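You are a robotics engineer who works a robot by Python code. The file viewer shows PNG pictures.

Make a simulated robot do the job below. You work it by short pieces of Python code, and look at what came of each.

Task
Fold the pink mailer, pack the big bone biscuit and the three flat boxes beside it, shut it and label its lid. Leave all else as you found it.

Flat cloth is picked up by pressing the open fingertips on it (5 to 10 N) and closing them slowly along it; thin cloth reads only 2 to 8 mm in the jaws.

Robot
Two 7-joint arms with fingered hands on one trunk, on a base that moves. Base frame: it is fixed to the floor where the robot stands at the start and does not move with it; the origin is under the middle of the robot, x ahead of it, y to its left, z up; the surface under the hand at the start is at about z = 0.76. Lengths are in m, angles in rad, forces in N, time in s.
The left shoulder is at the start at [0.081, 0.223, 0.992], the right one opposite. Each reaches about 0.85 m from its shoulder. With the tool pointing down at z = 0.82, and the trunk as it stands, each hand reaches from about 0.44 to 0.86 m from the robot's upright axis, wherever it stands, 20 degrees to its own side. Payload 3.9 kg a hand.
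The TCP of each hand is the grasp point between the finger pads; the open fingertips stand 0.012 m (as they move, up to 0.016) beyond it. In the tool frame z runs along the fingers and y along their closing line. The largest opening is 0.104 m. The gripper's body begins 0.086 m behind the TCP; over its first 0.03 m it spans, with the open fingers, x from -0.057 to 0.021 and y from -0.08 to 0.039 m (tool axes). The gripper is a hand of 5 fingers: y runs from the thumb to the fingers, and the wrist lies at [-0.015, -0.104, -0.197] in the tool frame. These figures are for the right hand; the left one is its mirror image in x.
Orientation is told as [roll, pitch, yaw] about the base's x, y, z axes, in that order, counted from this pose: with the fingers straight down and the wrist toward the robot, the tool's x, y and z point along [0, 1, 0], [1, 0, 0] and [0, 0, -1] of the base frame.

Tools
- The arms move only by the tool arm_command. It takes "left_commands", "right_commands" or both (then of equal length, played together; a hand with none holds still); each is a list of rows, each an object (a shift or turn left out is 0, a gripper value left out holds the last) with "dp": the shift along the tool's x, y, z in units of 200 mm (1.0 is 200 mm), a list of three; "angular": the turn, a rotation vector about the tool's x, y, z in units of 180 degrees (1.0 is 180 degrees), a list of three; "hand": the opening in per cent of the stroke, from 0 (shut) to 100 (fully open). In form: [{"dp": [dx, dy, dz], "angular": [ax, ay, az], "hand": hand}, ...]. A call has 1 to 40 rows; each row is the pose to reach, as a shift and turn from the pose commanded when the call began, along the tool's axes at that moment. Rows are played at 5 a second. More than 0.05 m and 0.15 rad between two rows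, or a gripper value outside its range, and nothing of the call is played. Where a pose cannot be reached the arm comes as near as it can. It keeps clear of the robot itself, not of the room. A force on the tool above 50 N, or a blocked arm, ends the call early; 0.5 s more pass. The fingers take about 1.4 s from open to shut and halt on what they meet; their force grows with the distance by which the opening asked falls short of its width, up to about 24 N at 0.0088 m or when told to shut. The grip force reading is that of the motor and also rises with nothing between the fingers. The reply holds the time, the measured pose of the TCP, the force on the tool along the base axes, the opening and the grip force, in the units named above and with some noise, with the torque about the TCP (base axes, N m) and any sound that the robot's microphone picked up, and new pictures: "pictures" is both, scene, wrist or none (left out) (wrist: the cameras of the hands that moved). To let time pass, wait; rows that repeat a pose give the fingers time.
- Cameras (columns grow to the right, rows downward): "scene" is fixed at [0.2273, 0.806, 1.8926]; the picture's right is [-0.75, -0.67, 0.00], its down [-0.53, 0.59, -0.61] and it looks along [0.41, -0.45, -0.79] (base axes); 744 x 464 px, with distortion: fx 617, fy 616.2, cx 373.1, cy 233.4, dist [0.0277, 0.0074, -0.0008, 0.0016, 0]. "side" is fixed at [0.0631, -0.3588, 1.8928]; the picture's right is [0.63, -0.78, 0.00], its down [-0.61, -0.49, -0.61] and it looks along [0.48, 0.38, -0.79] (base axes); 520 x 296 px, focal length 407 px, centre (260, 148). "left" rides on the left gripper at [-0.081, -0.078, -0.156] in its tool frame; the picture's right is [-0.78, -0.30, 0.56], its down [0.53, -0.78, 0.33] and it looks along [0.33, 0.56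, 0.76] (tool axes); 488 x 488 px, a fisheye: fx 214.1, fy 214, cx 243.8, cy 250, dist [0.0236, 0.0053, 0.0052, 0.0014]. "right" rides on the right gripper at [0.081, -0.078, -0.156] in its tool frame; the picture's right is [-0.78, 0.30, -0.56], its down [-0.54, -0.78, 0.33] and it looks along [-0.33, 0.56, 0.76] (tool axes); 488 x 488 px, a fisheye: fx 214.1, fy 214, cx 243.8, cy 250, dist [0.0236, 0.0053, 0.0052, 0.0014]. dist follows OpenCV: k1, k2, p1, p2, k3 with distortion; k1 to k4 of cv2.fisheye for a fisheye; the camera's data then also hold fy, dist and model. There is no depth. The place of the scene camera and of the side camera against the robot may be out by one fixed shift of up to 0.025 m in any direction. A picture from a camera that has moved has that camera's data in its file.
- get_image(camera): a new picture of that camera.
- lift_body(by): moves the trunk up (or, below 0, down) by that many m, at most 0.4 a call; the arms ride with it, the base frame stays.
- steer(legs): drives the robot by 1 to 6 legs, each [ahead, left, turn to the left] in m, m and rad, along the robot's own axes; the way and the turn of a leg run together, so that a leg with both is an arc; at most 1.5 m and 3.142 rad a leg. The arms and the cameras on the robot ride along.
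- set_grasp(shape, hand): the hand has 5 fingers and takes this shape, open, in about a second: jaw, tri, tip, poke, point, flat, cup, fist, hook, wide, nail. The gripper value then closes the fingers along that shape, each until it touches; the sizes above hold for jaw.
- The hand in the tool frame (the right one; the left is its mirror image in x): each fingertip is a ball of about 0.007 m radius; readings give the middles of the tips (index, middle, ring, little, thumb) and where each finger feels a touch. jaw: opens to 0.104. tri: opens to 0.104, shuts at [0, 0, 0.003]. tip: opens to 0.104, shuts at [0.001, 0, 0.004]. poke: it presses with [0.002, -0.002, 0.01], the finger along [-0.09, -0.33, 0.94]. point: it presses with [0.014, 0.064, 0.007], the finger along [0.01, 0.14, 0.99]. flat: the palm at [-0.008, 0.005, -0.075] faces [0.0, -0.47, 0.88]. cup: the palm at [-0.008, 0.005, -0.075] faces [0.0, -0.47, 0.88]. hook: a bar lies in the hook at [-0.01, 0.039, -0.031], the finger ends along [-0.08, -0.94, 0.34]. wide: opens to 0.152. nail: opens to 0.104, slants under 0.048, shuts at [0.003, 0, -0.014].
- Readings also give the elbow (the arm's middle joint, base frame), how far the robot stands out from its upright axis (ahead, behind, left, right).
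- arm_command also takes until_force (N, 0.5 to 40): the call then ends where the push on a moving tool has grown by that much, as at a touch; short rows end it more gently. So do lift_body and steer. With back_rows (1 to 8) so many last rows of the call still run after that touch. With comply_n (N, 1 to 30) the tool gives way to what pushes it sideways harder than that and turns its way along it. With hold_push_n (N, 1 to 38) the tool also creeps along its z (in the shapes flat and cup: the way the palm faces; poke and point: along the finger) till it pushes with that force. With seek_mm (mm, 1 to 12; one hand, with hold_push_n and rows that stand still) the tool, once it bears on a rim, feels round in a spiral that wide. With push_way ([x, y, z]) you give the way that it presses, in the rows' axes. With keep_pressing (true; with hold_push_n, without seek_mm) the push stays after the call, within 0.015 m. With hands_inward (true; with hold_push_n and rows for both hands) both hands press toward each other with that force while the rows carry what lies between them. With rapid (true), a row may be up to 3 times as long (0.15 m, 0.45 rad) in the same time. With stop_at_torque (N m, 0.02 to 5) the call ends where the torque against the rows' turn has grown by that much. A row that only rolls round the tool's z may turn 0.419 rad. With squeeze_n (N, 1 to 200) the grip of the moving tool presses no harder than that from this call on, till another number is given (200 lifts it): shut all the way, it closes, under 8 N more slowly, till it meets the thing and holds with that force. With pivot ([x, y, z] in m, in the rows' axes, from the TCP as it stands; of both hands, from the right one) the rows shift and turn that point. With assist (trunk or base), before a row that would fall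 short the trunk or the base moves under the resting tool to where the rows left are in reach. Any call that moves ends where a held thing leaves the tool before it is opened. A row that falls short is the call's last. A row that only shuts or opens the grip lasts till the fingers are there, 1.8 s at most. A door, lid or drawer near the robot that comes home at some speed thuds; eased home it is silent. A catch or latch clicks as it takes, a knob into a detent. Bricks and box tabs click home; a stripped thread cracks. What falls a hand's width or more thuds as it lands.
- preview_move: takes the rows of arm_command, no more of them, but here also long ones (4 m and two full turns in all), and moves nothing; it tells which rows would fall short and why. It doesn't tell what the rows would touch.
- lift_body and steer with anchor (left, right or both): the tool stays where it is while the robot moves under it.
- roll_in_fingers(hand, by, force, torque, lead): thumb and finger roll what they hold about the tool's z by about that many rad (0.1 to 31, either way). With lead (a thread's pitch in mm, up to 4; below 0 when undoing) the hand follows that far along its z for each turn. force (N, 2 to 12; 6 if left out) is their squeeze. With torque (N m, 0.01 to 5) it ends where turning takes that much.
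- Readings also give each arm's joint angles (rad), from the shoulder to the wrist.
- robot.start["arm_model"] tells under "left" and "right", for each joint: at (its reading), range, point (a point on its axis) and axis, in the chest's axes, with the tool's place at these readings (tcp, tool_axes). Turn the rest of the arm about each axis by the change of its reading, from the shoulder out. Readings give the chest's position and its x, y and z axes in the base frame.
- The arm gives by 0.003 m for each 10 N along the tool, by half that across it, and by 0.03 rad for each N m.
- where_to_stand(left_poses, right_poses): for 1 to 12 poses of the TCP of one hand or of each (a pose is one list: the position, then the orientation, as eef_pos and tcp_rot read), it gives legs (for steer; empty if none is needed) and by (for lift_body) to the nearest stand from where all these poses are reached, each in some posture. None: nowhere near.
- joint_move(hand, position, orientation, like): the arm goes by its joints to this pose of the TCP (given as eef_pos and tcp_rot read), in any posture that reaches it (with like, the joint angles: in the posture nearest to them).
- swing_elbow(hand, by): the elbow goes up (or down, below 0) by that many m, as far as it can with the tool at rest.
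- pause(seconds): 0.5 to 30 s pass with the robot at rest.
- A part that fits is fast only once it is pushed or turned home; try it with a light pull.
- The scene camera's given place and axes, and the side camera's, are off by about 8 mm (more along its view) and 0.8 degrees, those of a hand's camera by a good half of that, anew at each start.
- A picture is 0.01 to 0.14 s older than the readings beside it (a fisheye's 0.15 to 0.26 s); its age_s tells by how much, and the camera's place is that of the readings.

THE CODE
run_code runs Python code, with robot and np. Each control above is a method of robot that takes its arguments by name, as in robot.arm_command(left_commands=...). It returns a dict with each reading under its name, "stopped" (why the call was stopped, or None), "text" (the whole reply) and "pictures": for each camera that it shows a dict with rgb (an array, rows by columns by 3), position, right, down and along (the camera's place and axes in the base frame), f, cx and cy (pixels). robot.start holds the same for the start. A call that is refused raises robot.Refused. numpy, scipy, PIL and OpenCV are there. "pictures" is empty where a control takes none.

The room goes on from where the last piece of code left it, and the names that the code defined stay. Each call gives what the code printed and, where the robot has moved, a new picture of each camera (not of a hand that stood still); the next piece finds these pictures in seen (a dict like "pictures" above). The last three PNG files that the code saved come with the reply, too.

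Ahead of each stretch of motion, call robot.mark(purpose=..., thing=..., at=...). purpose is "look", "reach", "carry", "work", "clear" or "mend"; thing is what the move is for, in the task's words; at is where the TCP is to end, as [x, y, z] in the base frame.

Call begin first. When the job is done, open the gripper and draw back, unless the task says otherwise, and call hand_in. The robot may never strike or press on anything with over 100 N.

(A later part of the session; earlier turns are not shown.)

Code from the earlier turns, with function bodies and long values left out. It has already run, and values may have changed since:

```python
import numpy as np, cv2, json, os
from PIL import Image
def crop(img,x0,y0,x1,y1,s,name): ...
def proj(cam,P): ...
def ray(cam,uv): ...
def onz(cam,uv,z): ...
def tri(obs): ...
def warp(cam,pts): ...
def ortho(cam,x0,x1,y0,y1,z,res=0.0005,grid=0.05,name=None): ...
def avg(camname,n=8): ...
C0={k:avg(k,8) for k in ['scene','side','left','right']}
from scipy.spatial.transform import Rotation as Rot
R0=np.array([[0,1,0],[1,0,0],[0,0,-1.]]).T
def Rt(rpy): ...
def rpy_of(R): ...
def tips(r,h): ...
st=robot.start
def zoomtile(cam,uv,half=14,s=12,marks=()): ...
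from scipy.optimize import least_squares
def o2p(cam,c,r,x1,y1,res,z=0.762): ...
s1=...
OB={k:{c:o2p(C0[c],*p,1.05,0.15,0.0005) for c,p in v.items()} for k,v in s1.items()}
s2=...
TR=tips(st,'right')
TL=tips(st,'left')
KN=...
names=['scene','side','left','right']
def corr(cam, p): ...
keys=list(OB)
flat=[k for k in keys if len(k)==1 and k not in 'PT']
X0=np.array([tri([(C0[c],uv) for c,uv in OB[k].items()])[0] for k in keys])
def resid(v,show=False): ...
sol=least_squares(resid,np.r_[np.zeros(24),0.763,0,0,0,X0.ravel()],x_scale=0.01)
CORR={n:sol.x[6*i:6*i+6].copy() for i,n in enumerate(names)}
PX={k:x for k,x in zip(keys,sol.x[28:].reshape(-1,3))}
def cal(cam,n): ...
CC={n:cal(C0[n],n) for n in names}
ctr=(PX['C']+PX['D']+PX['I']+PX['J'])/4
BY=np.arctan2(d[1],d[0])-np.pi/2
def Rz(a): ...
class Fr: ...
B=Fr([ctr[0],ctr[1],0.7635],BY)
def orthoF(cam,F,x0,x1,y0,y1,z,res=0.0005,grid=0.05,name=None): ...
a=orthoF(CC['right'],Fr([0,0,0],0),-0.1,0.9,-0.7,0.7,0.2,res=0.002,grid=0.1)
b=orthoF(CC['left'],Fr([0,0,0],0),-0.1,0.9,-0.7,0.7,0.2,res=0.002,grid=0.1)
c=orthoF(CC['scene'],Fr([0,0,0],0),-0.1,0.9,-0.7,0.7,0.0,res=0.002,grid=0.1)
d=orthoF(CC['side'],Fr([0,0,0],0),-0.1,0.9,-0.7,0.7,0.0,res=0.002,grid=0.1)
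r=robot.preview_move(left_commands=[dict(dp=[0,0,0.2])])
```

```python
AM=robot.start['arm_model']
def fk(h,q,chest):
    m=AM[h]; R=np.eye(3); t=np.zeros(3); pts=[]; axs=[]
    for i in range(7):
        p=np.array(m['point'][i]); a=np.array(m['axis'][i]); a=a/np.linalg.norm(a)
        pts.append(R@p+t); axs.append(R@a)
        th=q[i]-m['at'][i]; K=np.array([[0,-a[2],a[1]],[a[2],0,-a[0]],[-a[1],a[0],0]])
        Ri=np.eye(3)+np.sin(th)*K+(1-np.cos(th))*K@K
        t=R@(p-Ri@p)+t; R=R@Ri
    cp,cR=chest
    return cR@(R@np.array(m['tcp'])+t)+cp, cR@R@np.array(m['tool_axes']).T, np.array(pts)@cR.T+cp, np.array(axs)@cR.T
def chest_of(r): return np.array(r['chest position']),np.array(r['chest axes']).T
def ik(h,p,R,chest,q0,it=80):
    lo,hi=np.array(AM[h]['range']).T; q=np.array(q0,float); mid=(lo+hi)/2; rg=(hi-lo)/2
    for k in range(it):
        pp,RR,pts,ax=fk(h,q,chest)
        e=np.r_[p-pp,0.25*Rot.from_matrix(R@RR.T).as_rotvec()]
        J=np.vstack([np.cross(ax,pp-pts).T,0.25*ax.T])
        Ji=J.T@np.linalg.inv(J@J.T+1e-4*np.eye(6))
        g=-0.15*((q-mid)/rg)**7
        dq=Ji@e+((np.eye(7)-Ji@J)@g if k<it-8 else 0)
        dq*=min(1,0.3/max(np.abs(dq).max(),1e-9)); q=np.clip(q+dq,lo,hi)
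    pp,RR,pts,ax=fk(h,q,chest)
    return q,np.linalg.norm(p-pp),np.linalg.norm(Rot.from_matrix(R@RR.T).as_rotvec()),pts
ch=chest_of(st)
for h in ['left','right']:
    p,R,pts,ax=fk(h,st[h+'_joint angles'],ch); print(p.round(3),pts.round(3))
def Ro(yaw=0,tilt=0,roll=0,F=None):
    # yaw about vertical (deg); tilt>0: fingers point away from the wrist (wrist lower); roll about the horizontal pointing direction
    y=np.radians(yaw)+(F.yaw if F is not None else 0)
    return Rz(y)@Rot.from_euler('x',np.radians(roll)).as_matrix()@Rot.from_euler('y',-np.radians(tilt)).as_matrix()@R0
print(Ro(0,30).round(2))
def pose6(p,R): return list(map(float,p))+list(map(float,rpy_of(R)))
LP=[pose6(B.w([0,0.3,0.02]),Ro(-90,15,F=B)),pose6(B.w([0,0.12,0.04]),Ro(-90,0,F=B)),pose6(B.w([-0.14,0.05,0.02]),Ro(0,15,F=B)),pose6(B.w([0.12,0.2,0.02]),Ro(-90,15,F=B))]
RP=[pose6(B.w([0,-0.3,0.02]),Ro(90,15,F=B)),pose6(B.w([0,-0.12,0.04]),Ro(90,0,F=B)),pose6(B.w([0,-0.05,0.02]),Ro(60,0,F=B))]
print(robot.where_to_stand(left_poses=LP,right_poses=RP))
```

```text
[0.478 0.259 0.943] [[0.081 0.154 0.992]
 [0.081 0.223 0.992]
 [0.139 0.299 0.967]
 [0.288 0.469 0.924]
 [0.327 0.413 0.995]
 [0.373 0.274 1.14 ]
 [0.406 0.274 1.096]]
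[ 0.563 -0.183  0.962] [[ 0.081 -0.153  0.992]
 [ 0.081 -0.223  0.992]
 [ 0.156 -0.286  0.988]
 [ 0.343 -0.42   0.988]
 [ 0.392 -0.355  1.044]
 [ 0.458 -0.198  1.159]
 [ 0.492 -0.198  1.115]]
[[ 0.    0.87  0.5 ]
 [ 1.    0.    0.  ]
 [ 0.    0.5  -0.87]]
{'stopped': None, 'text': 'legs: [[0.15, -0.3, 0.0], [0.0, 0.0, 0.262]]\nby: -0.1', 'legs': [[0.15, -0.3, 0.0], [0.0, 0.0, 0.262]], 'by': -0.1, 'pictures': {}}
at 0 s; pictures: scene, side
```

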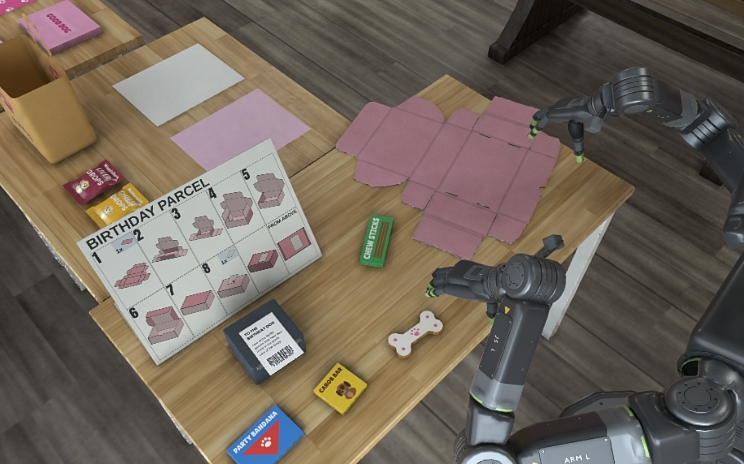

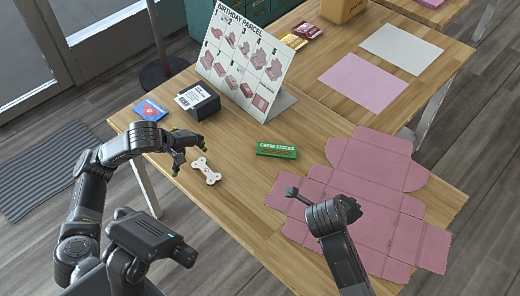

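```python
rng=np.random.default_rng(0)
def bestik(h,p,R,chest,n=4):
    lo,hi=np.array(AM[h]['range']).T; best=None
    for k in range(n):
        q0=np.array(AM[h]['at'])+(rng.normal(0,0.5,7) if k else 0)
        q,ep,er,pts=ik(h,p,R,chest,np.clip(q0,lo,hi))
        mg=np.minimum(q-lo,hi-q).min(); sc=ep+0.25*er
        if best is None or sc<best[0]-1e-4: best=(sc,q,mg,pts)
        if sc<1e-3: break
    return best
tests=[('side edge',[0,0.28,0.015],(-90,15)),('side edge t40',[0,0.26,0.03],(-90,40)),('side top',[0,0.11,0.16],(-90,0)),('side top t30',[0,0.11,0.16],(-90,30)),('side pinch',[0,0.12,0.03],(-90,0)),
('front edge',[-0.14,0.05,0.015],(0,15)),('front over',[-0.02,0.05,0.06],(0,15)),('back ear',[0.12,0.19,0.015],(-90,15)),('hold',[0,0.04,0.015],(-60,0)),('hold90',[0,0.04,0.015],(-90,0)),('lid wing',[0.08,0.15,0.18],(-60,40)),('behind',[0.14,0.1,0.06],(-120,40))]
for dz in (0,0.1):
  for D in (0.45,0.5,0.55,0.6,0.65):
    F=Fr([D,0,0.7635],0); out=[]
    for nm,p,o in tests:
        sc,q,mg,pts=bestik('left',F.w(p),Ro(*o,F=F),(ch[0]+[0,0,dz],ch[1]),2)
        out.append('%s:%s'%(nm,'%.2f'%mg if sc<2e-3 else 'X%.0f'%(sc*1000)))
    print(dz,D,' '.join(out))
```

```text
0 0.45 side edge:0.53 side edge t40:0.42 side top:0.54 side top t30:0.59 side pinch:0.55 front edge:X102 front over:0.07 back ear:0.54 hold:0.38 hold90:0.58 lid wing:0.52 behind:X31
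0 0.5 side edge:0.49 side edge t40:0.39 side top:0.52 side top t30:0.59 side pinch:0.62 front edge:X51 front over:0.21 back ear:0.48 hold:0.57 hold90:0.67 lid wing:0.72 behind:X57
0 0.55 side edge:0.45 side edge t40:0.35 side top:0.49 side top t30:0.55 side pinch:0.59 front edge:0.03 front over:0.37 back ear:0.40 hold:0.73 hold90:0.65 lid wing:0.89 behind:X110
0 0.6 side edge:0.39 side edge t40:0.27 side top:0.45 side top t30:0.51 side pinch:0.56 front edge:0.17 front over:0.43 back ear:X37 hold:0.74 hold90:0.62 lid wing:0.86 behind:X161
0 0.65 side edge:0.29 side edge t40:X16 side top:0.38 side top t30:0.44 side pinch:0.51 front edge:0.31 front over:0.49 back ear:X89 hold:0.74 hold90:0.58 lid wing:0.82 behind:X214
0.1 0.45 side edge:0.60 side edge t40:0.43 side top:0.55 side top t30:0.59 side pinch:0.60 front edge:X5 front over:0.10 back ear:0.60 hold:0.46 hold90:0.65 lid wing:0.54 behind:X27
0.1 0.5 side edge:0.55 side edge t40:0.39 side top:0.60 side top t30:0.65 side pinch:0.69 front edge:0.06 front over:0.24 back ear:0.54 hold:0.64 hold90:0.75 lid wing:0.74 behind:X75
0.1 0.55 side edge:0.50 side edge t40:0.33 side top:0.58 side top t30:0.61 side pinch:0.67 front edge:0.16 front over:0.37 back ear:X2 hold:0.84 hold90:0.73 lid wing:0.95 behind:X132
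0.1 0.6 side edge:0.44 side edge t40:0.21 side top:0.54 side top t30:0.56 side pinch:0.64 front edge:0.29 front over:0.48 back ear:X53 hold:0.81 hold90:0.70 lid wing:0.91 behind:X181
0.1 0.65 side edge:X8 side edge t40:X39 side top:0.49 side top t30:0.49 side pinch:0.59 front edge:0.41 front over:0.60 back ear:X104 hold:0.71 hold90:0.57 lid wing:0.80 behind:X231
at 0 s; pictures: none, as the robot has not moved
```

```python
from scipy.spatial.transform import Slerp
from scipy.interpolate import PchipInterpolator
CMD={}; LAST={}
def meas(r,h): return np.array(r[h+'_eef_pos'],float),Rt(r[h+'_tcp_rot'])
def sync(r,hs=('left','right')):
    LAST['r']=r
    for h in hs: CMD[h]=meas(r,h)
sync(st)
def rep(r,hs=('left','right'),F=None):
    print('t',r.get('time'),'stopped:',r['stopped'])
    for h in hs:
        p,R=meas(r,h)
        print(' ',h,'w',p.round(4),('B',F.l(p).round(4)) if F else '', 'rpy',np.degrees(r[h+'_tcp_rot']).round(1),'F',r[h+'_contact_force'],'M',r[h+'_moment'],'gap',r[h+'_finger_gap'],'gf',r[h+'_finger_force'],'q',r[h+'_joint angles'])
    known=set(st.keys())
    for k,v in r.items():
        if k not in known: print('  ',k,':',v)
def dense(h,wps,start=None):
    # wps: list of (p,R[,hand]); returns dense samples along a smooth curve
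    p0,Rr=start or CMD[h]
    P=[p0]+[np.array(w[0],float) for w in wps]; Rs=[Rr]+[w[1] for w in wps]
    Hs=[None]+[w[2] if len(w)>2 else None for w in wps]
    seg=[max(np.linalg.norm(P[i+1]-P[i]),np.linalg.norm(Rot.from_matrix(Rs[i+1]@Rs[i].T).as_rotvec())*0.3,1e-4) for i in range(len(wps))]
    s=np.r_[0,np.cumsum(seg)]
    return s,PchipInterpolator(s,np.array(P)),Slerp(s,Rot.from_matrix(np.array(Rs))),Hs
def nrows(h,wps,step,start=None): return max(1,int(np.ceil(dense(h,wps,start)[0][-1]/step*1.15)))
def sample(h,wps,n,ease=True,start=None):
    s,fp,fr,Hs=dense(h,wps,start)
    w=np.ones(n)
    if ease and n>=5: w[0]=0.6; w[-1]=0.45; w[-2]=0.85
    u=np.minimum(np.cumsum(w)/w.sum()*s[-1],s[-1]); out=[]
    for x in u:
        i=min(np.searchsorted(s,x-1e-9),len(s)-1); hv=None
        for j in range(1,i+1):
            if Hs[j] is not None: hv=Hs[j]
        out.append((fp(x),fr(x).as_matrix(),hv))
    return out
def torows(h,poses):
    p0,Rr=CMD[h]; rows=[]; prev=np.zeros(3)
    for w in poses:
        rv=Rot.from_matrix(Rr.T@w[1]).as_rotvec(); a=np.linalg.norm(rv)
        if a>1e-6:
            alt=rv*(1-2*np.pi/a)
            if np.linalg.norm(alt-prev)<np.linalg.norm(rv-prev): rv=alt
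        prev=rv
        row=dict(dp=[float(x) for x in Rr.T@(w[0]-p0)/0.2],angular=[float(x) for x in rv/np.pi])
        if len(w)>2 and w[2] is not None: row['hand']=float(w[2])
        rows.append(row)
    return rows
def play(left=None,right=None,dry=False,quiet=False,F=None,**kw):
    a={}
    if left: a['left_commands']=torows('left',left)
    if right: a['right_commands']=torows('right',right)
    if dry:
        r=robot.preview_move(**a); print('PREVIEW',len(left or right),'rows:',r['text']); return r
    r=robot.arm_command(**a,**kw); LAST['r']=r
    for h,ps in (('left',left),('right',right)):
        if ps:
            pm,Rm=meas(r,h)
            if r['stopped'] or 'hold_push_n' in kw or 'comply_n' in kw or np.linalg.norm(pm-ps[-1][0])>0.006: CMD[h]=(pm,Rm)
            else: CMD[h]=(np.array(ps[-1][0]),ps[-1][1])
    if not quiet: rep(r,F=F)
    return r
def mv(left=None,right=None,step=0.035,n=None,ease=True,hold=0,**kw):
    n=n or max(nrows(h,w,step) for h,w in (('left',left),('right',right)) if w)
    l=sample('left',left,n,ease) if left else None; rr=sample('right',right,n,ease) if right else None
    if hold:
        if l: l=l+[l[-1]]*hold
        if rr: rr=rr+[rr[-1]]*hold
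    return play(l,rr,**kw)
def mark(p,t,at): robot.mark(purpose=p,thing=t,at=[float(x) for x in at])
mark('reach','pink mailer',[0.72,-0.25,0.8])
r=robot.steer(legs=[[0.085,-0.14,-0.075]]); sync(r); rep(r); print(r['robot x, y, heading'],r['chest position'],r['chest axes'])
```

```text
t 1.8 stopped: None
  left w [0.5797 0.0794 0.9412]  rpy [-0.1  0.2 -4.2] F [-0.2, 0.2, 0.1] M [-0.02, 0.01, 0.04] gap 0.1038 gf 0.2 q [1.422, 0.873, -0.478, 2.164, 1.133, -2.012, 0.84]
  right w [ 0.6316 -0.3678  0.9595]  rpy [-0.1  0.2 -4.4] F [0.7, -0.6, 0.2] M [0.0, -0.01, -0.01] gap 0.1036 gf 0.1 q [1.763, 0.695, -0.93, 1.841, -2.053, 1.824, -2.232]
[0.0772, -0.1401, -0.077] [0.1252, -0.1451, 1.001] [[0.965, -0.073, -0.2519], [0.0755, 0.9971, 0.0004], [0.2512, -0.0194, 0.9677]]
at 2 s; pictures: scene, right, left, side
```

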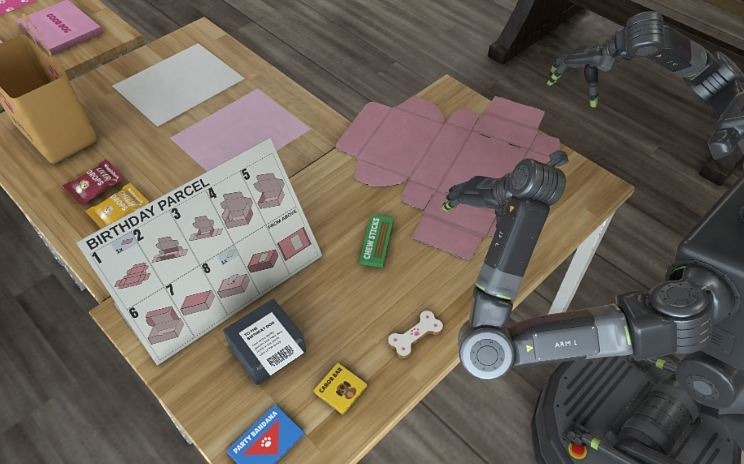

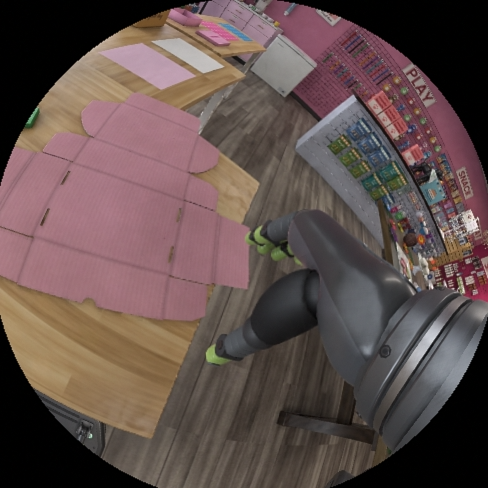

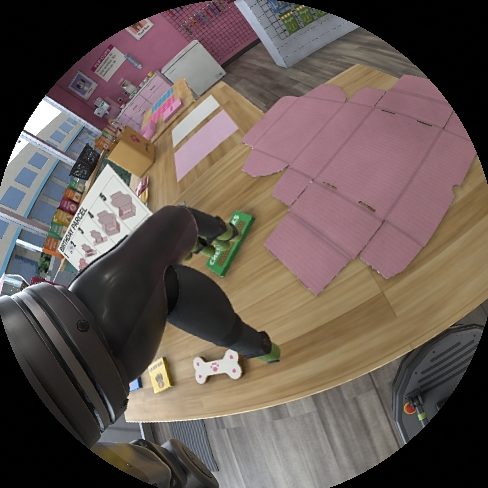

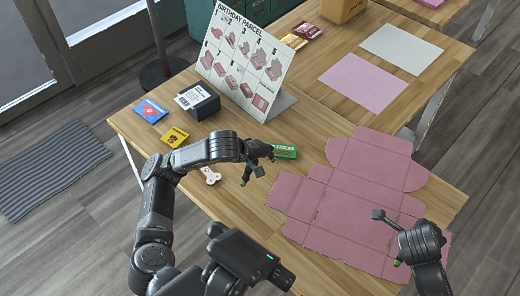

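```python
def T4(R=np.eye(3),t=(0,0,0)):
    M=np.eye(4); M[:3,:3]=R; M[:3,3]=t; return M
def hinge(p,a,deg):
    R=Rot.from_rotvec(np.array(a,float)*np.radians(deg)).as_matrix(); p=np.array(p,float); return T4(R,p-R@p)
ZM=0.0015
def panels(A):
    g=lambda k:A.get(k,0); out={}
    def add(n,M,poly): out[n]=(np.c_[np.array(poly,float),np.full(len(poly),ZM),np.ones(len(poly))]@M.T)[:,:3]; TF[n]=M
    add('base',np.eye(4),[(-.0785,-.123),(-.0785,.123),(.0785,.123),(.0785,-.123)])
    Mf=hinge((-.0785,0,ZM),(0,1,0),g('f')); add('f',Mf,[(-.0785,-.12),(-.0785,.12),(-.156,.12),(-.156,.011),(-.145,0),(-.156,-.011),(-.156,-.12)])
    Mb=hinge((.0785,0,ZM),(0,-1,0),g('b')); add('b',Mb,[(.0785,-.12),(.0785,.12),(.157,.12),(.157,-.12)])
    Ml=Mb@hinge((.157,0,ZM),(0,-1,0),g('lid')); add('lid',Ml,[(.157,-.111),(.157,.111),(.310,.111),(.310,-.111)])
    add('t',Ml@hinge((.31,0,ZM),(0,-1,0),g('t')),[(.31,-.108),(.31,.108),(.368,.106),(.378,.1),(.382,.088),(.382,-.088),(.378,-.1),(.368,-.106)])
    for s,n in ((1,'L'),(-1,'R')):
        add('fe'+n,Mf@hinge((0,s*.12,ZM),(s,0,0),g('fe'+n)),[(-.082,s*.12),(-.082,s*.194),(-.138,s*.194),(-.15,s*.17),(-.154,s*.12)])
        add('be'+n,Mb@hinge((0,s*.12,ZM),(s,0,0),g('be'+n)),[(.082,s*.12),(.082,s*.194),(.138,s*.194),(.15,s*.17),(.154,s*.12)])
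        add('w'+n,Ml@hinge((0,s*.111,ZM),(s,0,0),g('w'+n)),[(.159,s*.111),(.163,s*.125),(.174,s*.143),(.198,s*.165),(.228,s*.181),(.279,s*.181),(.303,s*.111)])
        Mo=hinge((0,s*.123,ZM),(s,0,0),g('o'+n)); add('o'+n,Mo,[(-.079,s*.123),(-.079,s*.201),(.079,s*.201),(.079,s*.123)])
        Ms=Mo@hinge((0,s*.201,ZM),(s,0,0),g('i'+n)/2)
        Mi=Ms@hinge((0,s*.2075,ZM),(s,0,0),g('i'+n)/2); add('i'+n,Mi,[(-.076,s*.2075),(-.074,s*.283),(.074,s*.283),(.076,s*.2075)])
    return out
TF={}
def view(cam,F,center,half=0.2,size=650,A=None,extra=(),col=(0,255,0),only=None,up=(0,0,1)):
    # virtual pinhole view from the camera's place toward center (box frame)
    c=F.w(center); o=np.asarray(cam['position']); z=c-o; dist=np.linalg.norm(z); z/=dist
    x=np.cross(z,up); x/=np.linalg.norm(x); y=np.cross(z,x); f=size/2/(half/dist)
    u,v=np.meshgrid(np.arange(size)-size/2,np.arange(size)-size/2)
    im=np.ascontiguousarray(warp(cam,o+z+u[...,None]/f*x+v[...,None]/f*y))
    vc=dict(position=o,right=x,down=y,along=z,f=f,cx=size/2,cy=size/2)
    if A is not None:
        for n,p in panels(A).items():
            if only and n not in only: continue
            W=F.w(p)
            if ((W-o)@z).min()<0.01: continue
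            cv2.polylines(im,[np.round(proj(vc,W)*16).astype(np.int32)],True,col,1,cv2.LINE_AA,4)
    for p in extra:
        q=proj(vc,p); cv2.drawMarker(im,(int(q[0]),int(q[1])),(0,0,255),cv2.MARKER_CROSS,8,1)
    return im,vc
CUR={}; VC={}
def snap(ns=names,n=3):
    for k in ns: CUR[k]=cal(avg(k,n),k)
def show(F,center,half=0.2,A=None,ns=names,name='a.png',size=650,**kw):
    ims=[]
    for k in ns:
        hf=half[k] if isinstance(half,dict) else half
        im,VC[k]=view(CUR[k],F,center,hf,size,A,**kw); cv2.putText(im,k,(4,16),0,0.6,(255,255,0),1); ims.append(im)
    if len(ims)==4: im=np.vstack([np.hstack(ims[:2]),np.hstack(ims[2:])])
    else: im=np.hstack(ims)
    Image.fromarray(im).save(name)
snap(); show(B,[0.03,0,0],0.32,A={})
B1=Fr([0.632,-0.18,0.7635],np.radians(-4.4))
HOLD=np.array([0.015,-0.05,0]); 
mv(right=[(B.w(HOLD+[-0.01,-0.02,0.08]),Ro(55,0,F=B),45),(B.w(HOLD+[0,0,0.025]),Ro(65,0,F=B),45)],dry=True)
ch=chest_of(LAST['r'])
for F in (B,B1):
  for yw in (45,65,85): print(yw,bestik('right',F.w(HOLD+[0,0,0.014]),Ro(yw,0,F=F),ch)[:3])
```

```text
PREVIEW 15 rows: right hand would fall short: row 7, 8, 9, 10, 11, 12, 13, 14, 15 (row 7: joint 7 at its end (1 is at the shoulder); short by 0.005 m and 0.035 rad; another posture of the arm reaches the last pose; with assist the robot looks for a place from which the rows are in reach)
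right fingertips at the last pose, as now bent (base frame): [[0.755, -0.18, 0.787], [0.772, -0.182, 0.786], [0.789, -0.185, 0.79], [0.803, -0.19, 0.809], [0.74, -0.296, 0.788]]
45 (np.float64(0.19707665088849324), array([ 1.64241638,  0.29926074, -1.21678781,  0.96719837, -1.56742294,
        1.14798715, -3.00197   ]), np.float64(0.0))
65 (np.float64(0.41308681670068664), array([ 1.74751143, -0.03274659, -0.97212346,  0.20059728, -1.54579951,
        1.40057198, -3.00197   ]), np.float64(0.0))
85 (np.float64(0.4742828693142261), array([ 1.69873618,  0.00853712, -0.94156351,  0.33491   , -1.52953268,
        1.55792698, -3.00197   ]), np.float64(0.0))
45 (np.float64(2.2722211567149096e-16), array([ 1.8974879 ,  0.61071088, -1.7221068 ,  1.75513364, -1.80925222,
        0.85780209, -2.67044262]), np.float64(0.3315273773533005))
65 (np.float64(0.08257878104520953), array([ 1.71203754,  0.601114  , -1.46346572,  1.61964141, -1.57291214,
        0.97958375, -3.00197   ]), np.float64(0.0))
85 (np.float64(0.22734302162032055), array([ 1.4817425 ,  0.44235922, -1.05195879,  1.40080386, -1.56396662,
        1.34279293, -3.00197   ]), np.float64(0.0))
at 2 s; pictures: scene, side, a.png
```

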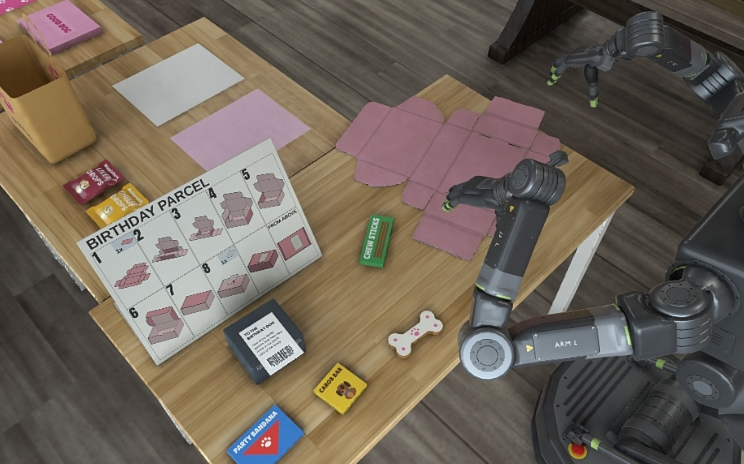

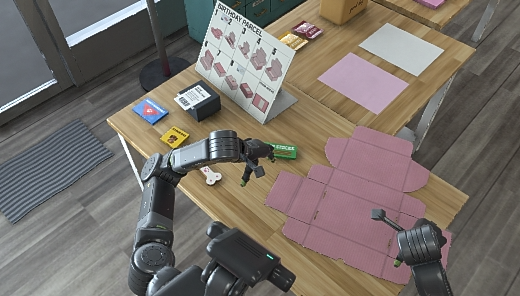

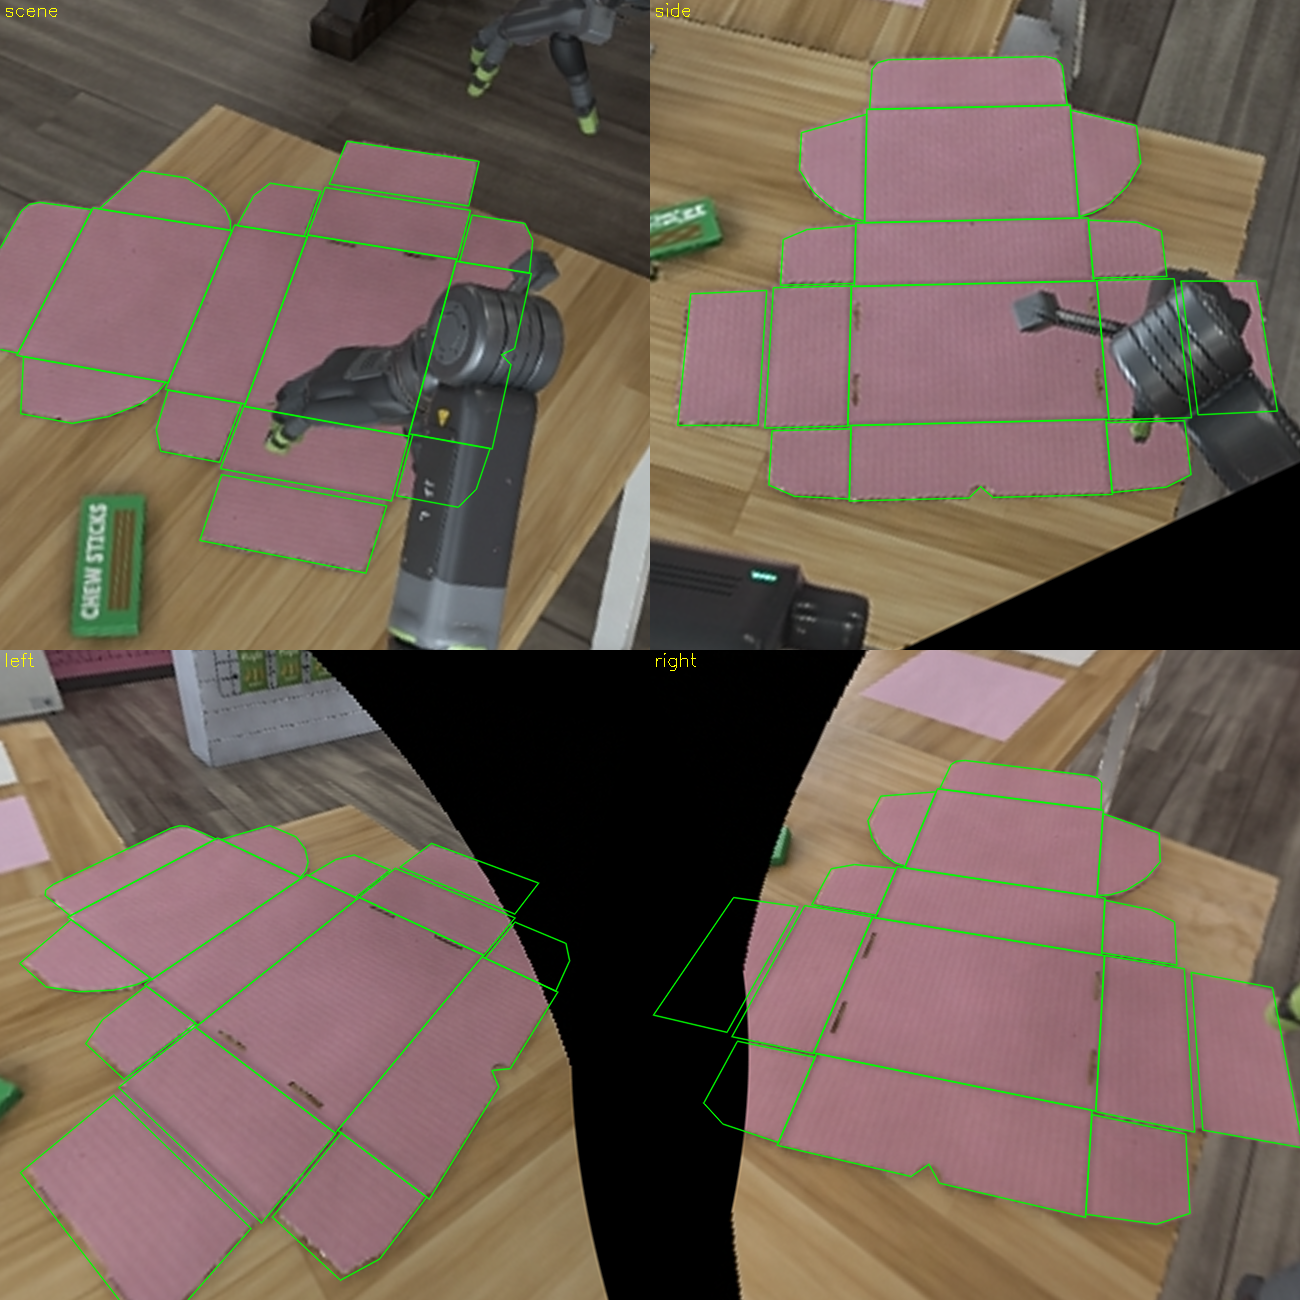

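```python
QN=np.array([1.5,0.7,-0.9,1.8,1.1,-1.5,0.6])
def bestik(h,p,R,chest,n=3,q0=None):
    lo,hi=np.array(AM[h]['range']).T; best=None
    for k in range(n):
        qq=(QN if q0 is None else np.array(q0))+(rng.normal(0,0.3,7) if k else 0)
        q,ep,er,pts=ik(h,p,R,chest,np.clip(qq,lo,hi))
        mg=np.minimum(q-lo,hi-q).min(); sc=ep+0.25*er
        if best is None or sc<best[0]-1e-4: best=(sc,q,mg,pts)
        if sc<1e-3: break
    return best
np.set_printoptions(suppress=True,precision=4,linewidth=160)
for F in (B,B1):
  for yw in (25,45,65,85): print(yw,bestik('right',F.w(HOLD+[0,0,0.014]),Ro(yw,0,F=F),ch)[:3])
pt=B.w(HOLD+[-0.01,-0.01,0.08]); Rr=Ro(55,0,F=B)
sc,qt,mg,pts=bestik('right',pt,Rr,ch); print(sc,qt)
q0=np.array(LAST['r']['right_joint angles'])
for u in np.linspace(0,1,11):
    p,R,pts,ax=fk('right',q0+(qt-q0)*u,ch); print(round(u,1),p.round(3),R[:,2].round(2),(p+R@[0.081,-0.078,-0.156]).round(3))
```

```text
25 (np.float64(4.939467076980431e-16), array([ 1.5324,  0.3468, -1.0955,  1.2174,  1.1787, -1.1648, -0.0065]), np.float64(0.7482612113498734))
45 (np.float64(2.4775243075326986e-16), array([ 1.5585,  0.2948, -1.0602,  1.0229,  1.4321, -1.2207, -0.521 ]), np.float64(0.6962054360686807))
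65 (np.float64(1.8352317278582875e-16), array([ 1.6279,  0.1792, -1.0579,  0.7136,  1.6271, -1.3768, -1.0267]), np.float64(0.5806006429380628))
85 (np.float64(0.010580610357043994), array([ 1.7872, -0.1108, -1.0274,  0.0349,  1.6618, -1.6111, -1.6603]), np.float64(0.0))
25 (np.float64(5.447787639569483e-16), array([ 1.5303,  0.5426, -1.2549,  1.8302,  0.9093, -1.3263,  0.7971]), np.float64(0.6807974864957604))
45 (np.float64(3.621302809809096e-16), array([ 1.4634,  0.5597, -1.1434,  1.755 ,  1.1091, -1.2273,  0.3161]), np.float64(0.7582405040745814))
65 (np.float64(3.596391182457745e-16), array([ 1.4597,  0.5419, -1.1014,  1.6246,  1.3714, -1.2134, -0.172 ]), np.float64(0.7937434179944183))
85 (np.float64(3.5842601884628103e-16), array([ 1.4956,  0.4878, -1.1071,  1.4522,  1.6137, -1.2994, -0.6319]), np.float64(0.7076929723116652))
5.092748536530409e-16 [ 1.697   0.292  -1.0699  0.9359  1.6065 -1.3694 -0.7106]
0.0 [ 0.628 -0.368  0.962] [ 0. -0. -1.] [ 0.557 -0.281  1.117]
0.1 [ 0.617 -0.261  0.973] [-0.17  0.45 -0.88] [ 0.564 -0.267  1.158]
0.2 [ 0.6   -0.18   1.036] [-0.36  0.8  -0.48] [ 0.591 -0.28   1.2  ]
0.3 [ 0.608 -0.147  1.13 ] [-0.4   0.91  0.1 ] [ 0.638 -0.314  1.22 ]
0.4 [ 0.66  -0.167  1.216] [-0.2   0.74  0.64] [ 0.695 -0.355  1.202]
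0.5 [ 0.747 -0.222  1.249] [0.21 0.38 0.9 ] [ 0.741 -0.384  1.146]
0.6 [ 0.838 -0.284  1.211] [ 0.65 -0.02  0.76] [ 0.758 -0.389  1.071]
0.7 [ 0.896 -0.323  1.11 ] [ 0.92 -0.28  0.26] [ 0.743 -0.37   1.004]
0.8 [ 0.897 -0.324  0.987] [ 0.88 -0.33 -0.35] [ 0.706 -0.338  0.968]
0.9 [ 0.839 -0.293  0.887] [ 0.52 -0.19 -0.83] [ 0.667 -0.309  0.97 ]
1.0 [ 0.745 -0.251  0.843] [-0. -0. -1.] [ 0.642 -0.295  0.999]
at 2 s; pictures: none, as the robot has not moved
```

```python
mark('reach','pink mailer',pt)
try:
    r=robot.joint_move(hand='right',position=[float(x) for x in pt],orientation=[float(x) for x in rpy_of(Rr)],like=[float(x) for x in qt]); sync(r,('right',)); rep(r,F=B); print(r['chest position'])
except robot.Refused as e: print('refused',e)
```

```text
t 9.7 stopped: None
  left w [0.579  0.0815 0.9423] ('B', array([-0.0737,  0.3029,  0.1788])) rpy [-0.1  0.1 -4.2] F [0.9, 0.3, -0.6] M [0.0, 0.0, 0.01] gap 0.1038 gf 0.1 q [1.422, 0.873, -0.476, 2.166, 1.134, -2.014, 0.841]
  right w [ 0.7454 -0.2502  0.8431] ('B', array([ 0.0052, -0.0597,  0.0796])) rpy [ 0.1 -0.2 69.7] F [0.0, -0.2, -0.1] M [-0.01, 0.01, 0.02] gap 0.1038 gf 0.0 q [1.663, 0.288, -0.991, 0.962, 1.543, -1.407, -0.703]
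[0.1253, -0.1441, 1.0013]
at 10 s; pictures: scene, right, side
```

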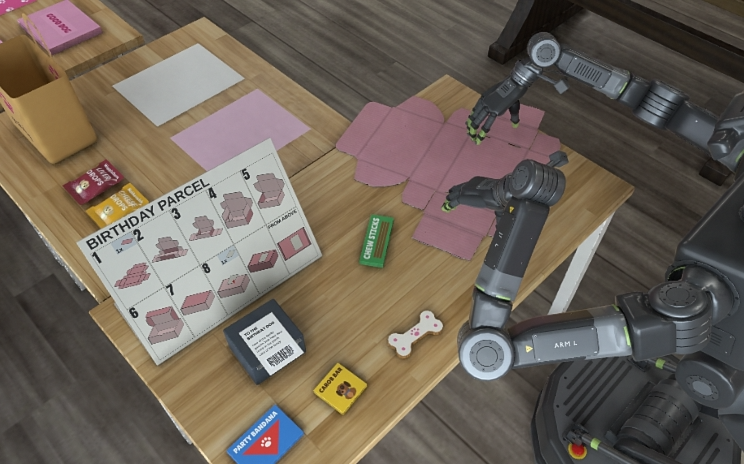

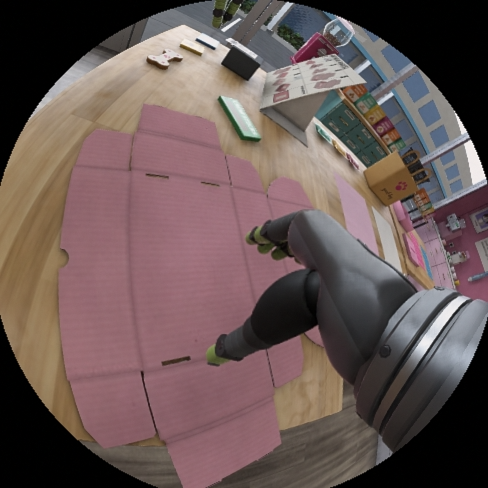

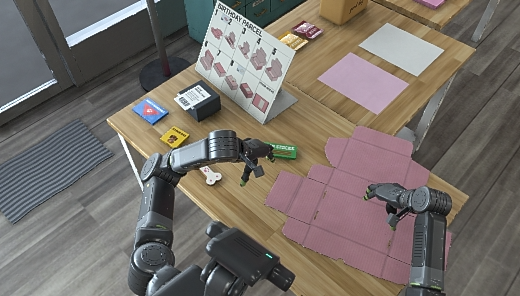

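```python
Rh=Ro(62,0,F=B)
mark('reach','pink mailer',B.w(HOLD+[0,0,0.016]))
r=mv(right=[(B.w(HOLD+[0,0,0.028]),Rh,60)],n=4,F=B); print(r['right_fingertips'])
r=mv(right=[(B.w(HOLD+[0,0,0.008]),Rh)],n=5,ease=False,until_force=6,F=B); print(B.l(tips(r,'right')))
```

```text
t 11.0 stopped: None
  left w [0.579  0.0817 0.9423] ('B', array([-0.0737,  0.3031,  0.1788])) rpy [-0.1  0.1 -4.2] F [0.3, 0.9, -0.8] M [0.01, -0.01, 0.01] gap 0.1038 gf 0.1 q [1.424, 0.873, -0.476, 2.166, 1.134, -2.014, 0.841]
  right w [ 0.753  -0.2382  0.7901] ('B', array([ 0.0155, -0.05  ,  0.0266])) rpy [ 0.1  0.5 76. ] F [0.1, 0.5, 0.1] M [0.03, 0.01, 0.01] gap 0.0608 gf 0.0 q [1.613, 0.204, -0.995, 0.806, 1.545, -1.389, -0.909]
   right joints allow a turn about the tool's z of : [2.793, -0.175]
[[0.0059, 0.0381, 0.0037], [-0.0109, 0.0392, 0.0039], [-0.027, 0.0392, 0.0001], [-0.042, 0.039, -0.0112], [0.0, -0.0348, 0.004]]
t 12.6 stopped: None
  left w [0.5788 0.0817 0.9423] ('B', array([-0.0739,  0.3031,  0.1788])) rpy [-0.1  0.1 -4.2] F [0.3, 0.1, -0.2] M [-0.04, -0.01, -0.04] gap 0.1038 gf 0.1 q [1.421, 0.873, -0.476, 2.166, 1.133, -2.012, 0.841]
  right w [ 0.7524 -0.2377  0.774 ] ('B', array([ 0.0151, -0.0493,  0.0105])) rpy [ 0.   0.1 76. ] F [-0.9, -0.4, 5.5] M [0.17, -0.01, 0.02] gap 0.0623 gf 0.0 q [1.593, 0.211, -1.026, 0.803, 1.569, -1.351, -0.93]
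   right_touch : [[0.0096, 0.0401, 0.0118], [-0.0086, 0.038, 0.0118], None, None, None]
   right joints allow a turn about the tool's z of : [2.793, -0.175]
[[ 0.028  -0.013   0.0068]
 [ 0.0435 -0.0208  0.0072]
 [ 0.0575 -0.0277  0.0104]
 [ 0.0725 -0.0346  0.0224]
 [-0.0031 -0.0833  0.0076]]
at 13 s; pictures: scene, right, side
```

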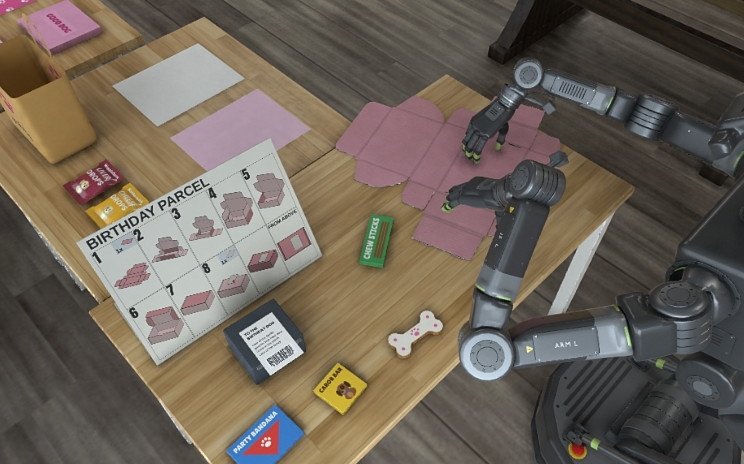

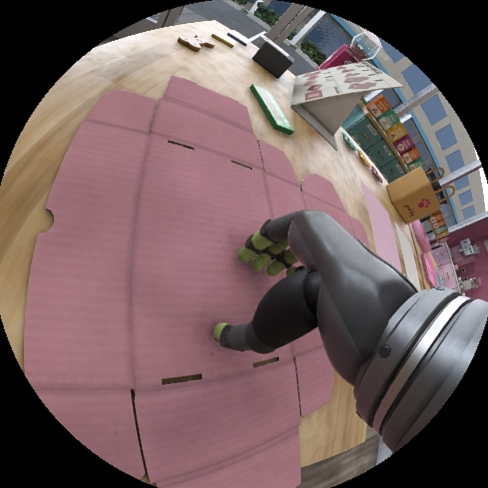

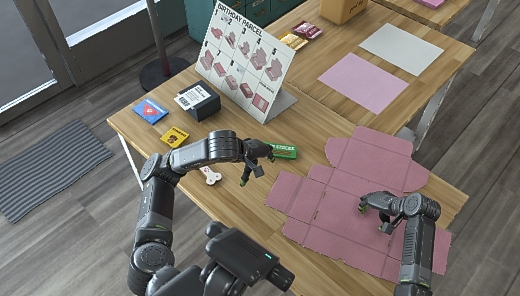

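```python
RAW2={k:avg(k,6) for k in names}
a=orthoF(cal(RAW2['right'],'right'),B,-0.2,0.2,-0.3,0.32,-0.0005,res=0.0005)
b=orthoF(cal(RAW2['left'],'left'),B,-0.2,0.2,-0.3,0.32,-0.0005,res=0.0005)
Image.fromarray(a).save('a.png'); Image.fromarray(b).save('b.png')
```

```text
at 13 s; pictures: a.png, b.png
```

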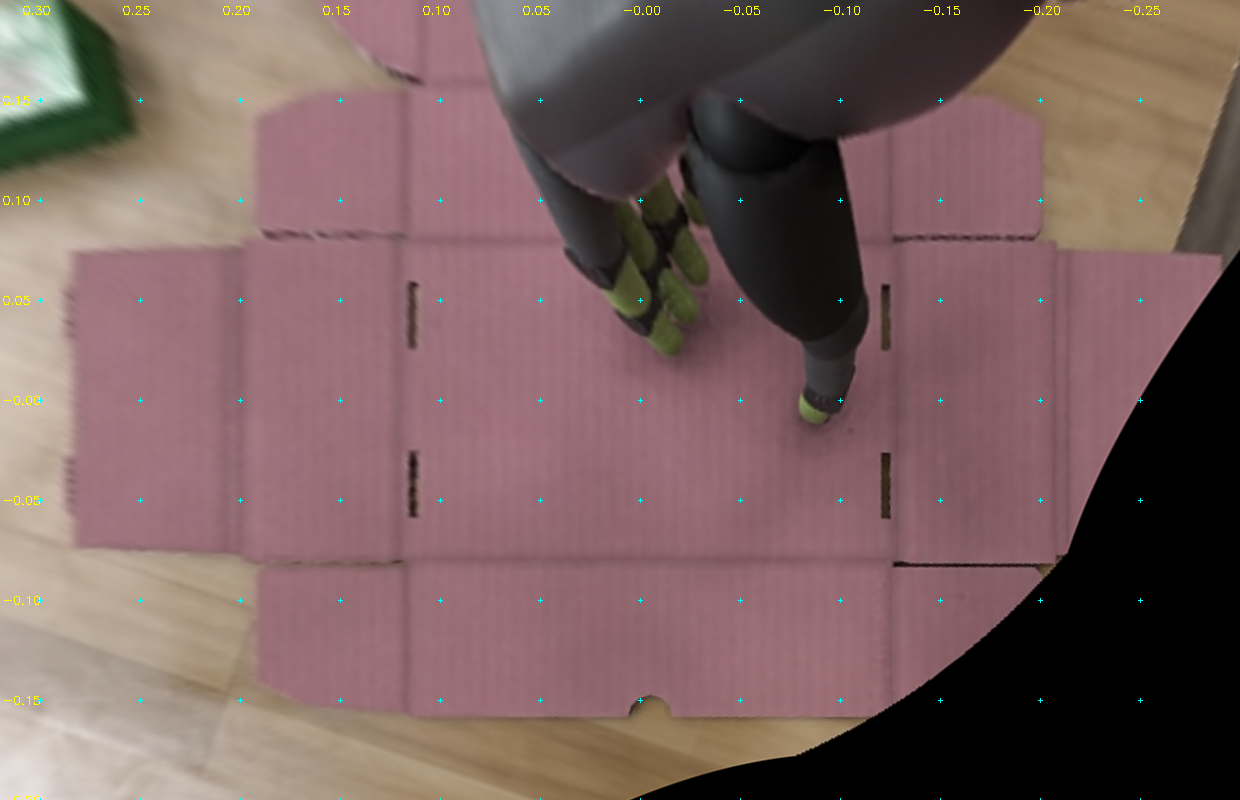

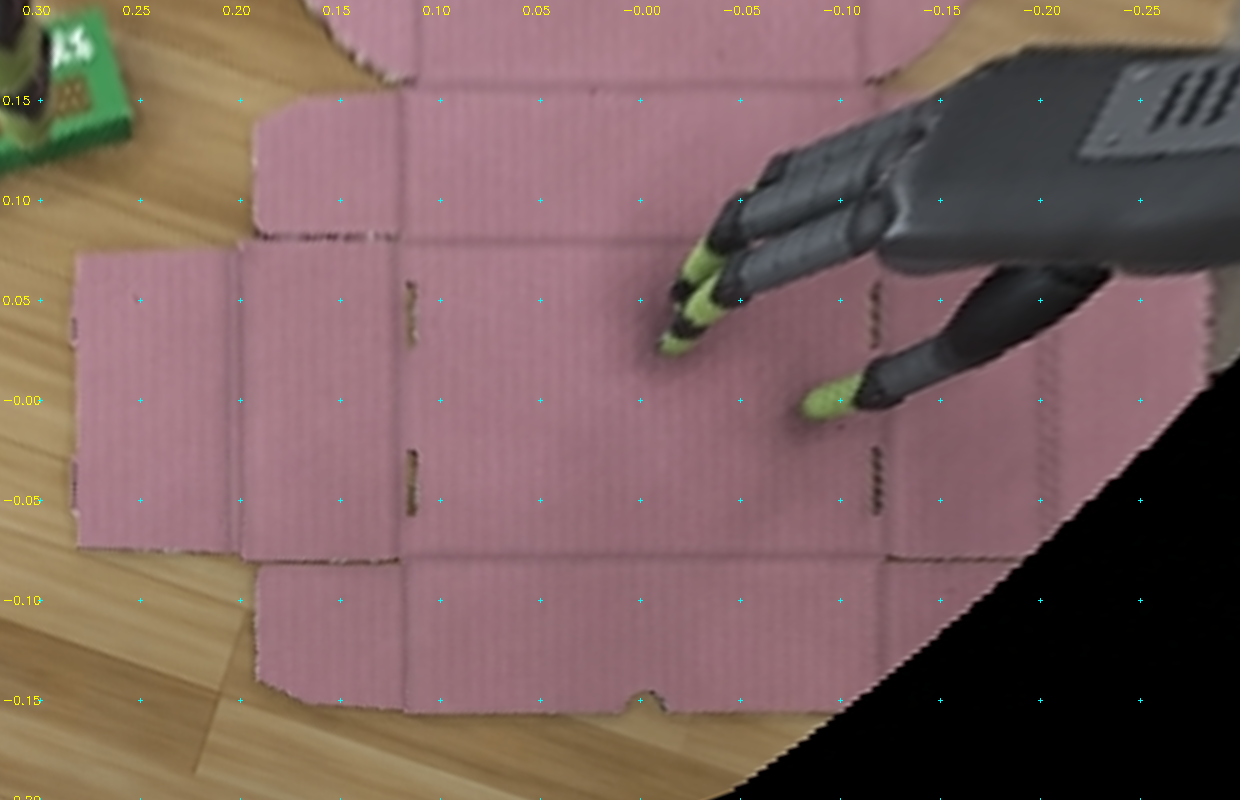

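```python
def o2pF(cam,F,c,r,x1,y1,res,z): return proj(cam,F.w([x1-r*res,y1-c*res,z]))
add={'right':dict(A=(76,252),B=(77,547),C=(403,236),D=(403,562),E=(413,315),F=(413,484),G=(885,317),H=(885,486),I=(893,565),J=(893,238),N=(257,681),O=(410,716),Q=(422,82)),
'left':dict(A=(77,254),B=(78,548),C=(399,237),D=(399,561),E=(411,314),F=(412,483),G=(876,313),H=(877,481),I=(885,558),N=(257,679),O=(405,712),Q=(417,83),R=(866,80))}
for c,dd in add.items():
    for k,p in dd.items(): OB[k][c+'2']=o2pF(cal(RAW2[c],c),B,*p,0.2,0.32,0.0005,-0.0005)
RAWS=dict(C0); RAWS['left2']=RAW2['left']; RAWS['right2']=RAW2['right']
views=['left','right','left2','right2']
def resid(v,show=False):
    cs={}
    for n in RAWS:
        i=names.index(n.rstrip('2')); p=v[6*i:6*i+6].copy()
        if n in views: j=views.index(n); p=p+v[28+6*j:34+6*j]
        cs[n]=corr(RAWS[n],p)
    zt=v[24]; sh=v[25:28]; X=v[52:].reshape(-1,3); r=[]
    for k,x in zip(keys,X):
        for c,uv in OB[k].items():
            e=proj(cs[c],x)-uv; r+=list(e/(0.8 if c=='right2' else 0.5))
            if show and np.abs(e).max()>0.9: print(k,c,e.round(1))
        if k in flat: r.append((x[2]-zt)/0.0005)
        if k in 'PT': r.append((x[2]-zt+0.003)/0.001)
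    for c,x,uv,s in KN:
        e=proj(cs[c],x)-np.array(uv); r+=list(e/s)
        if show: print('tip',c,e.round(1))
    for i,n in enumerate(names):
        p=v[6*i:6*i+6]
        if i<2: r+=list((cs[n]['position']-C0[n]['position']-sh)/0.007)+list(p[3:]/0.01)
        else: r+=list(p[:3]/0.003)+list(p[3:]/0.007)
    r+=list((v[28:52].reshape(4,6)/[.0005,.0005,.0005,.002,.002,.002]).ravel())
    r+=list(sh/0.012); r.append((zt-0.7628)/0.0005)
    return np.array(r)
sol2=least_squares(resid,np.r_[sol.x[:28],np.zeros(24),sol.x[28:]],x_scale=0.01)
resid(sol2.x,True); print(sol2.cost, sol2.x[:24].reshape(4,6).round(4), sol2.x[24:28].round(4), sol2.x[28:52].reshape(4,6))
CORR={n:sol2.x[6*i:6*i+6].copy() for i,n in enumerate(names)}
PX={k:x for k,x in zip(keys,sol2.x[52:].reshape(-1,3))}
ctr=(PX['C']+PX['D']+PX['I']+PX['J'])/4
d=(PX['C']-PX['J'])+(PX['D']-PX['I'])+(PX['A']-PX['M']); BY=np.arctan2(d[1],d[0])-np.pi/2
ZT=0.760
B=Fr([ctr[0],ctr[1],ZT],BY); print(B.o,np.degrees(BY))
for k in keys: print(k,PX[k].round(4),B.l(PX[k]).round(4))
```

```text
tip scene [0.3 0.6]
tip scene [-0.2  0.1]
tip side [-0.2  0.5]
tip side [0.3 0.2]
tip right [-1.  -0.4]
tip right [-0.8 -0.6]
tip left [-0.2  1.2]
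tip left [-0.3  0.5]
37.855127227361514 [[-0.0059 -0.0034 -0.0258  0.0018  0.0099  0.0082]
 [-0.0107 -0.0144 -0.0094  0.0003  0.0003 -0.0012]
 [ 0.0004  0.0001  0.006  -0.0067 -0.0036  0.0034]
 [ 0.0022  0.0009  0.0012  0.0057 -0.0008 -0.0019]] [ 0.7627 -0.0028  0.0109  0.0166] [[ 0.0002  0.0002  0.0001 -0.0022 -0.0002 -0.0003]
 [-0.      0.0003 -0.0002 -0.0007  0.0002 -0.0002]
 [-0.0002 -0.0002  0.      0.0016 -0.0001  0.0006]
 [ 0.0001 -0.0003  0.0002  0.0012 -0.0002  0.    ]]
[ 0.7281 -0.1963  0.76  ] 14.253234546207437
A [0.7287 0.0967 0.7627] [0.0727 0.2838 0.0027]
B [0.5871 0.0598 0.7627] [-0.0736  0.2829  0.0027]
C [ 0.7763 -0.0584  0.7627] [0.0807 0.1218 0.0027]
D [ 0.6201 -0.0982  0.7627] [-0.0805  0.1216  0.0027]
E [ 0.7402 -0.0731  0.7629] [0.0421 0.1164 0.0029]
F [ 0.6592 -0.0939  0.7628] [-0.0415  0.1162  0.0028]
G [ 0.7978 -0.2999  0.7627] [ 0.0421 -0.1176  0.0027]
H [ 0.7165 -0.3207  0.7628] [-0.0418 -0.1177  0.0028]
I [ 0.6798 -0.3337  0.7627] [-0.0806 -0.1213  0.0027]
J [ 0.836  -0.2949  0.7629] [ 0.0803 -0.1221  0.0029]
K [0.9557 0.0474 0.7627] [0.2807 0.1802 0.0027]
M [ 0.8689 -0.4533  0.7628] [ 0.0732 -0.2838  0.0028]
N [ 0.5447 -0.042   0.7626] [-0.1397  0.1947  0.0026]
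O [ 0.5468 -0.1186  0.7625] [-0.1566  0.12    0.0025]
P [ 1.0343 -0.4464  0.7596] [ 0.2352 -0.3178 -0.0004]
Q [ 0.8541 -0.0479  0.7627] [0.1587 0.1128 0.0027]
R [ 0.9094 -0.2665  0.7624] [ 0.1585 -0.1127  0.0024]
T [ 0.4109 -0.3963  0.7597] [-0.3566 -0.1157 -0.0003]
b1 [0.5836 0.3324 0.7738] [-0.0098  0.548   0.0138]
b2 [0.5575 0.3371 0.774 ] [-0.034   0.5589  0.014 ]
b3 [0.567  0.2463 0.7739] [-0.0472  0.4687  0.0139]
b4 [0.5411 0.2509 0.7739] [-0.0711  0.4794  0.0139]
c1 [0.8491 0.2737 0.7657] [0.2331 0.4257 0.0057]
c2 [0.9104 0.687  0.7658] [0.3942 0.8112 0.0058]
l1 [0.8026 0.5508 0.8387] [0.2562 0.7058 0.0787]
l2 [0.7909 0.4743 0.8371] [0.226  0.6345 0.0771]
l3 [0.6779 0.4945 0.837 ] [0.1214 0.6819 0.077 ]
l4 [0.6907 0.5703 0.839 ] [0.1525 0.7522 0.079 ]
c3 [0.9967 0.2523 1.025 ] [0.3708 0.3687 0.265 ]
c4 [1.0557 0.6659 1.0271] [0.5298 0.755  0.2671]
at 13 s; pictures: none, as the robot has not moved
```

```python
B1=Fr([0.635,-0.18,ZT],np.radians(-4.4))
p,R=CMD['right']; pl=B.l(p); yw=np.degrees(rpy_of(R)[2]-B.yaw)
ps=[]
for u in [0,0.06,0.16,0.28,0.41,0.54,0.67,0.79,0.89,0.96,1,1]:
    F=Fr(B.o+(B1.o-B.o)*u,B.yaw+(B1.yaw-B.yaw)*u); ps.append((F.w(pl),Ro(yw,1.5,F=F)))
mark('carry','pink mailer',ps[-1][0])
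r=play(right=ps,hold_push_n=7,keep_pressing=True,F=B1)
snap(); show(B1,[0.03,0,0],0.32,A={})
```

```text
t 15.3 stopped: None
  left w [0.5787 0.0816 0.9426] ('B', array([-0.0762,  0.2565,  0.1826])) rpy [-0.1  0.1 -4.2] F [-0.3, 0.2, -0.3] M [0.02, 0.02, 0.01] gap 0.1038 gf 0.0 q [1.421, 0.873, -0.478, 2.164, 1.133, -2.012, 0.84]
  right w [ 0.6455 -0.2285  0.7762] ('B', array([ 0.0142, -0.0476,  0.0162])) rpy [-0.3 -1.  57.4] F [3.0, -0.2, 9.0] M [-0.29, 0.2, 0.08] gap 0.0635 gf 0.1 q [1.41, 0.532, -1.047, 1.656, 1.288, -1.225, -0.105]
   right_still pressing with : 7
   right_touch : [None, None, None, None, [0.0041, -0.0429, 0.0119]]
   right joints allow a turn about the tool's z of : [3.142, -2.618]
at 15 s; pictures: scene, right, side, a.png
```

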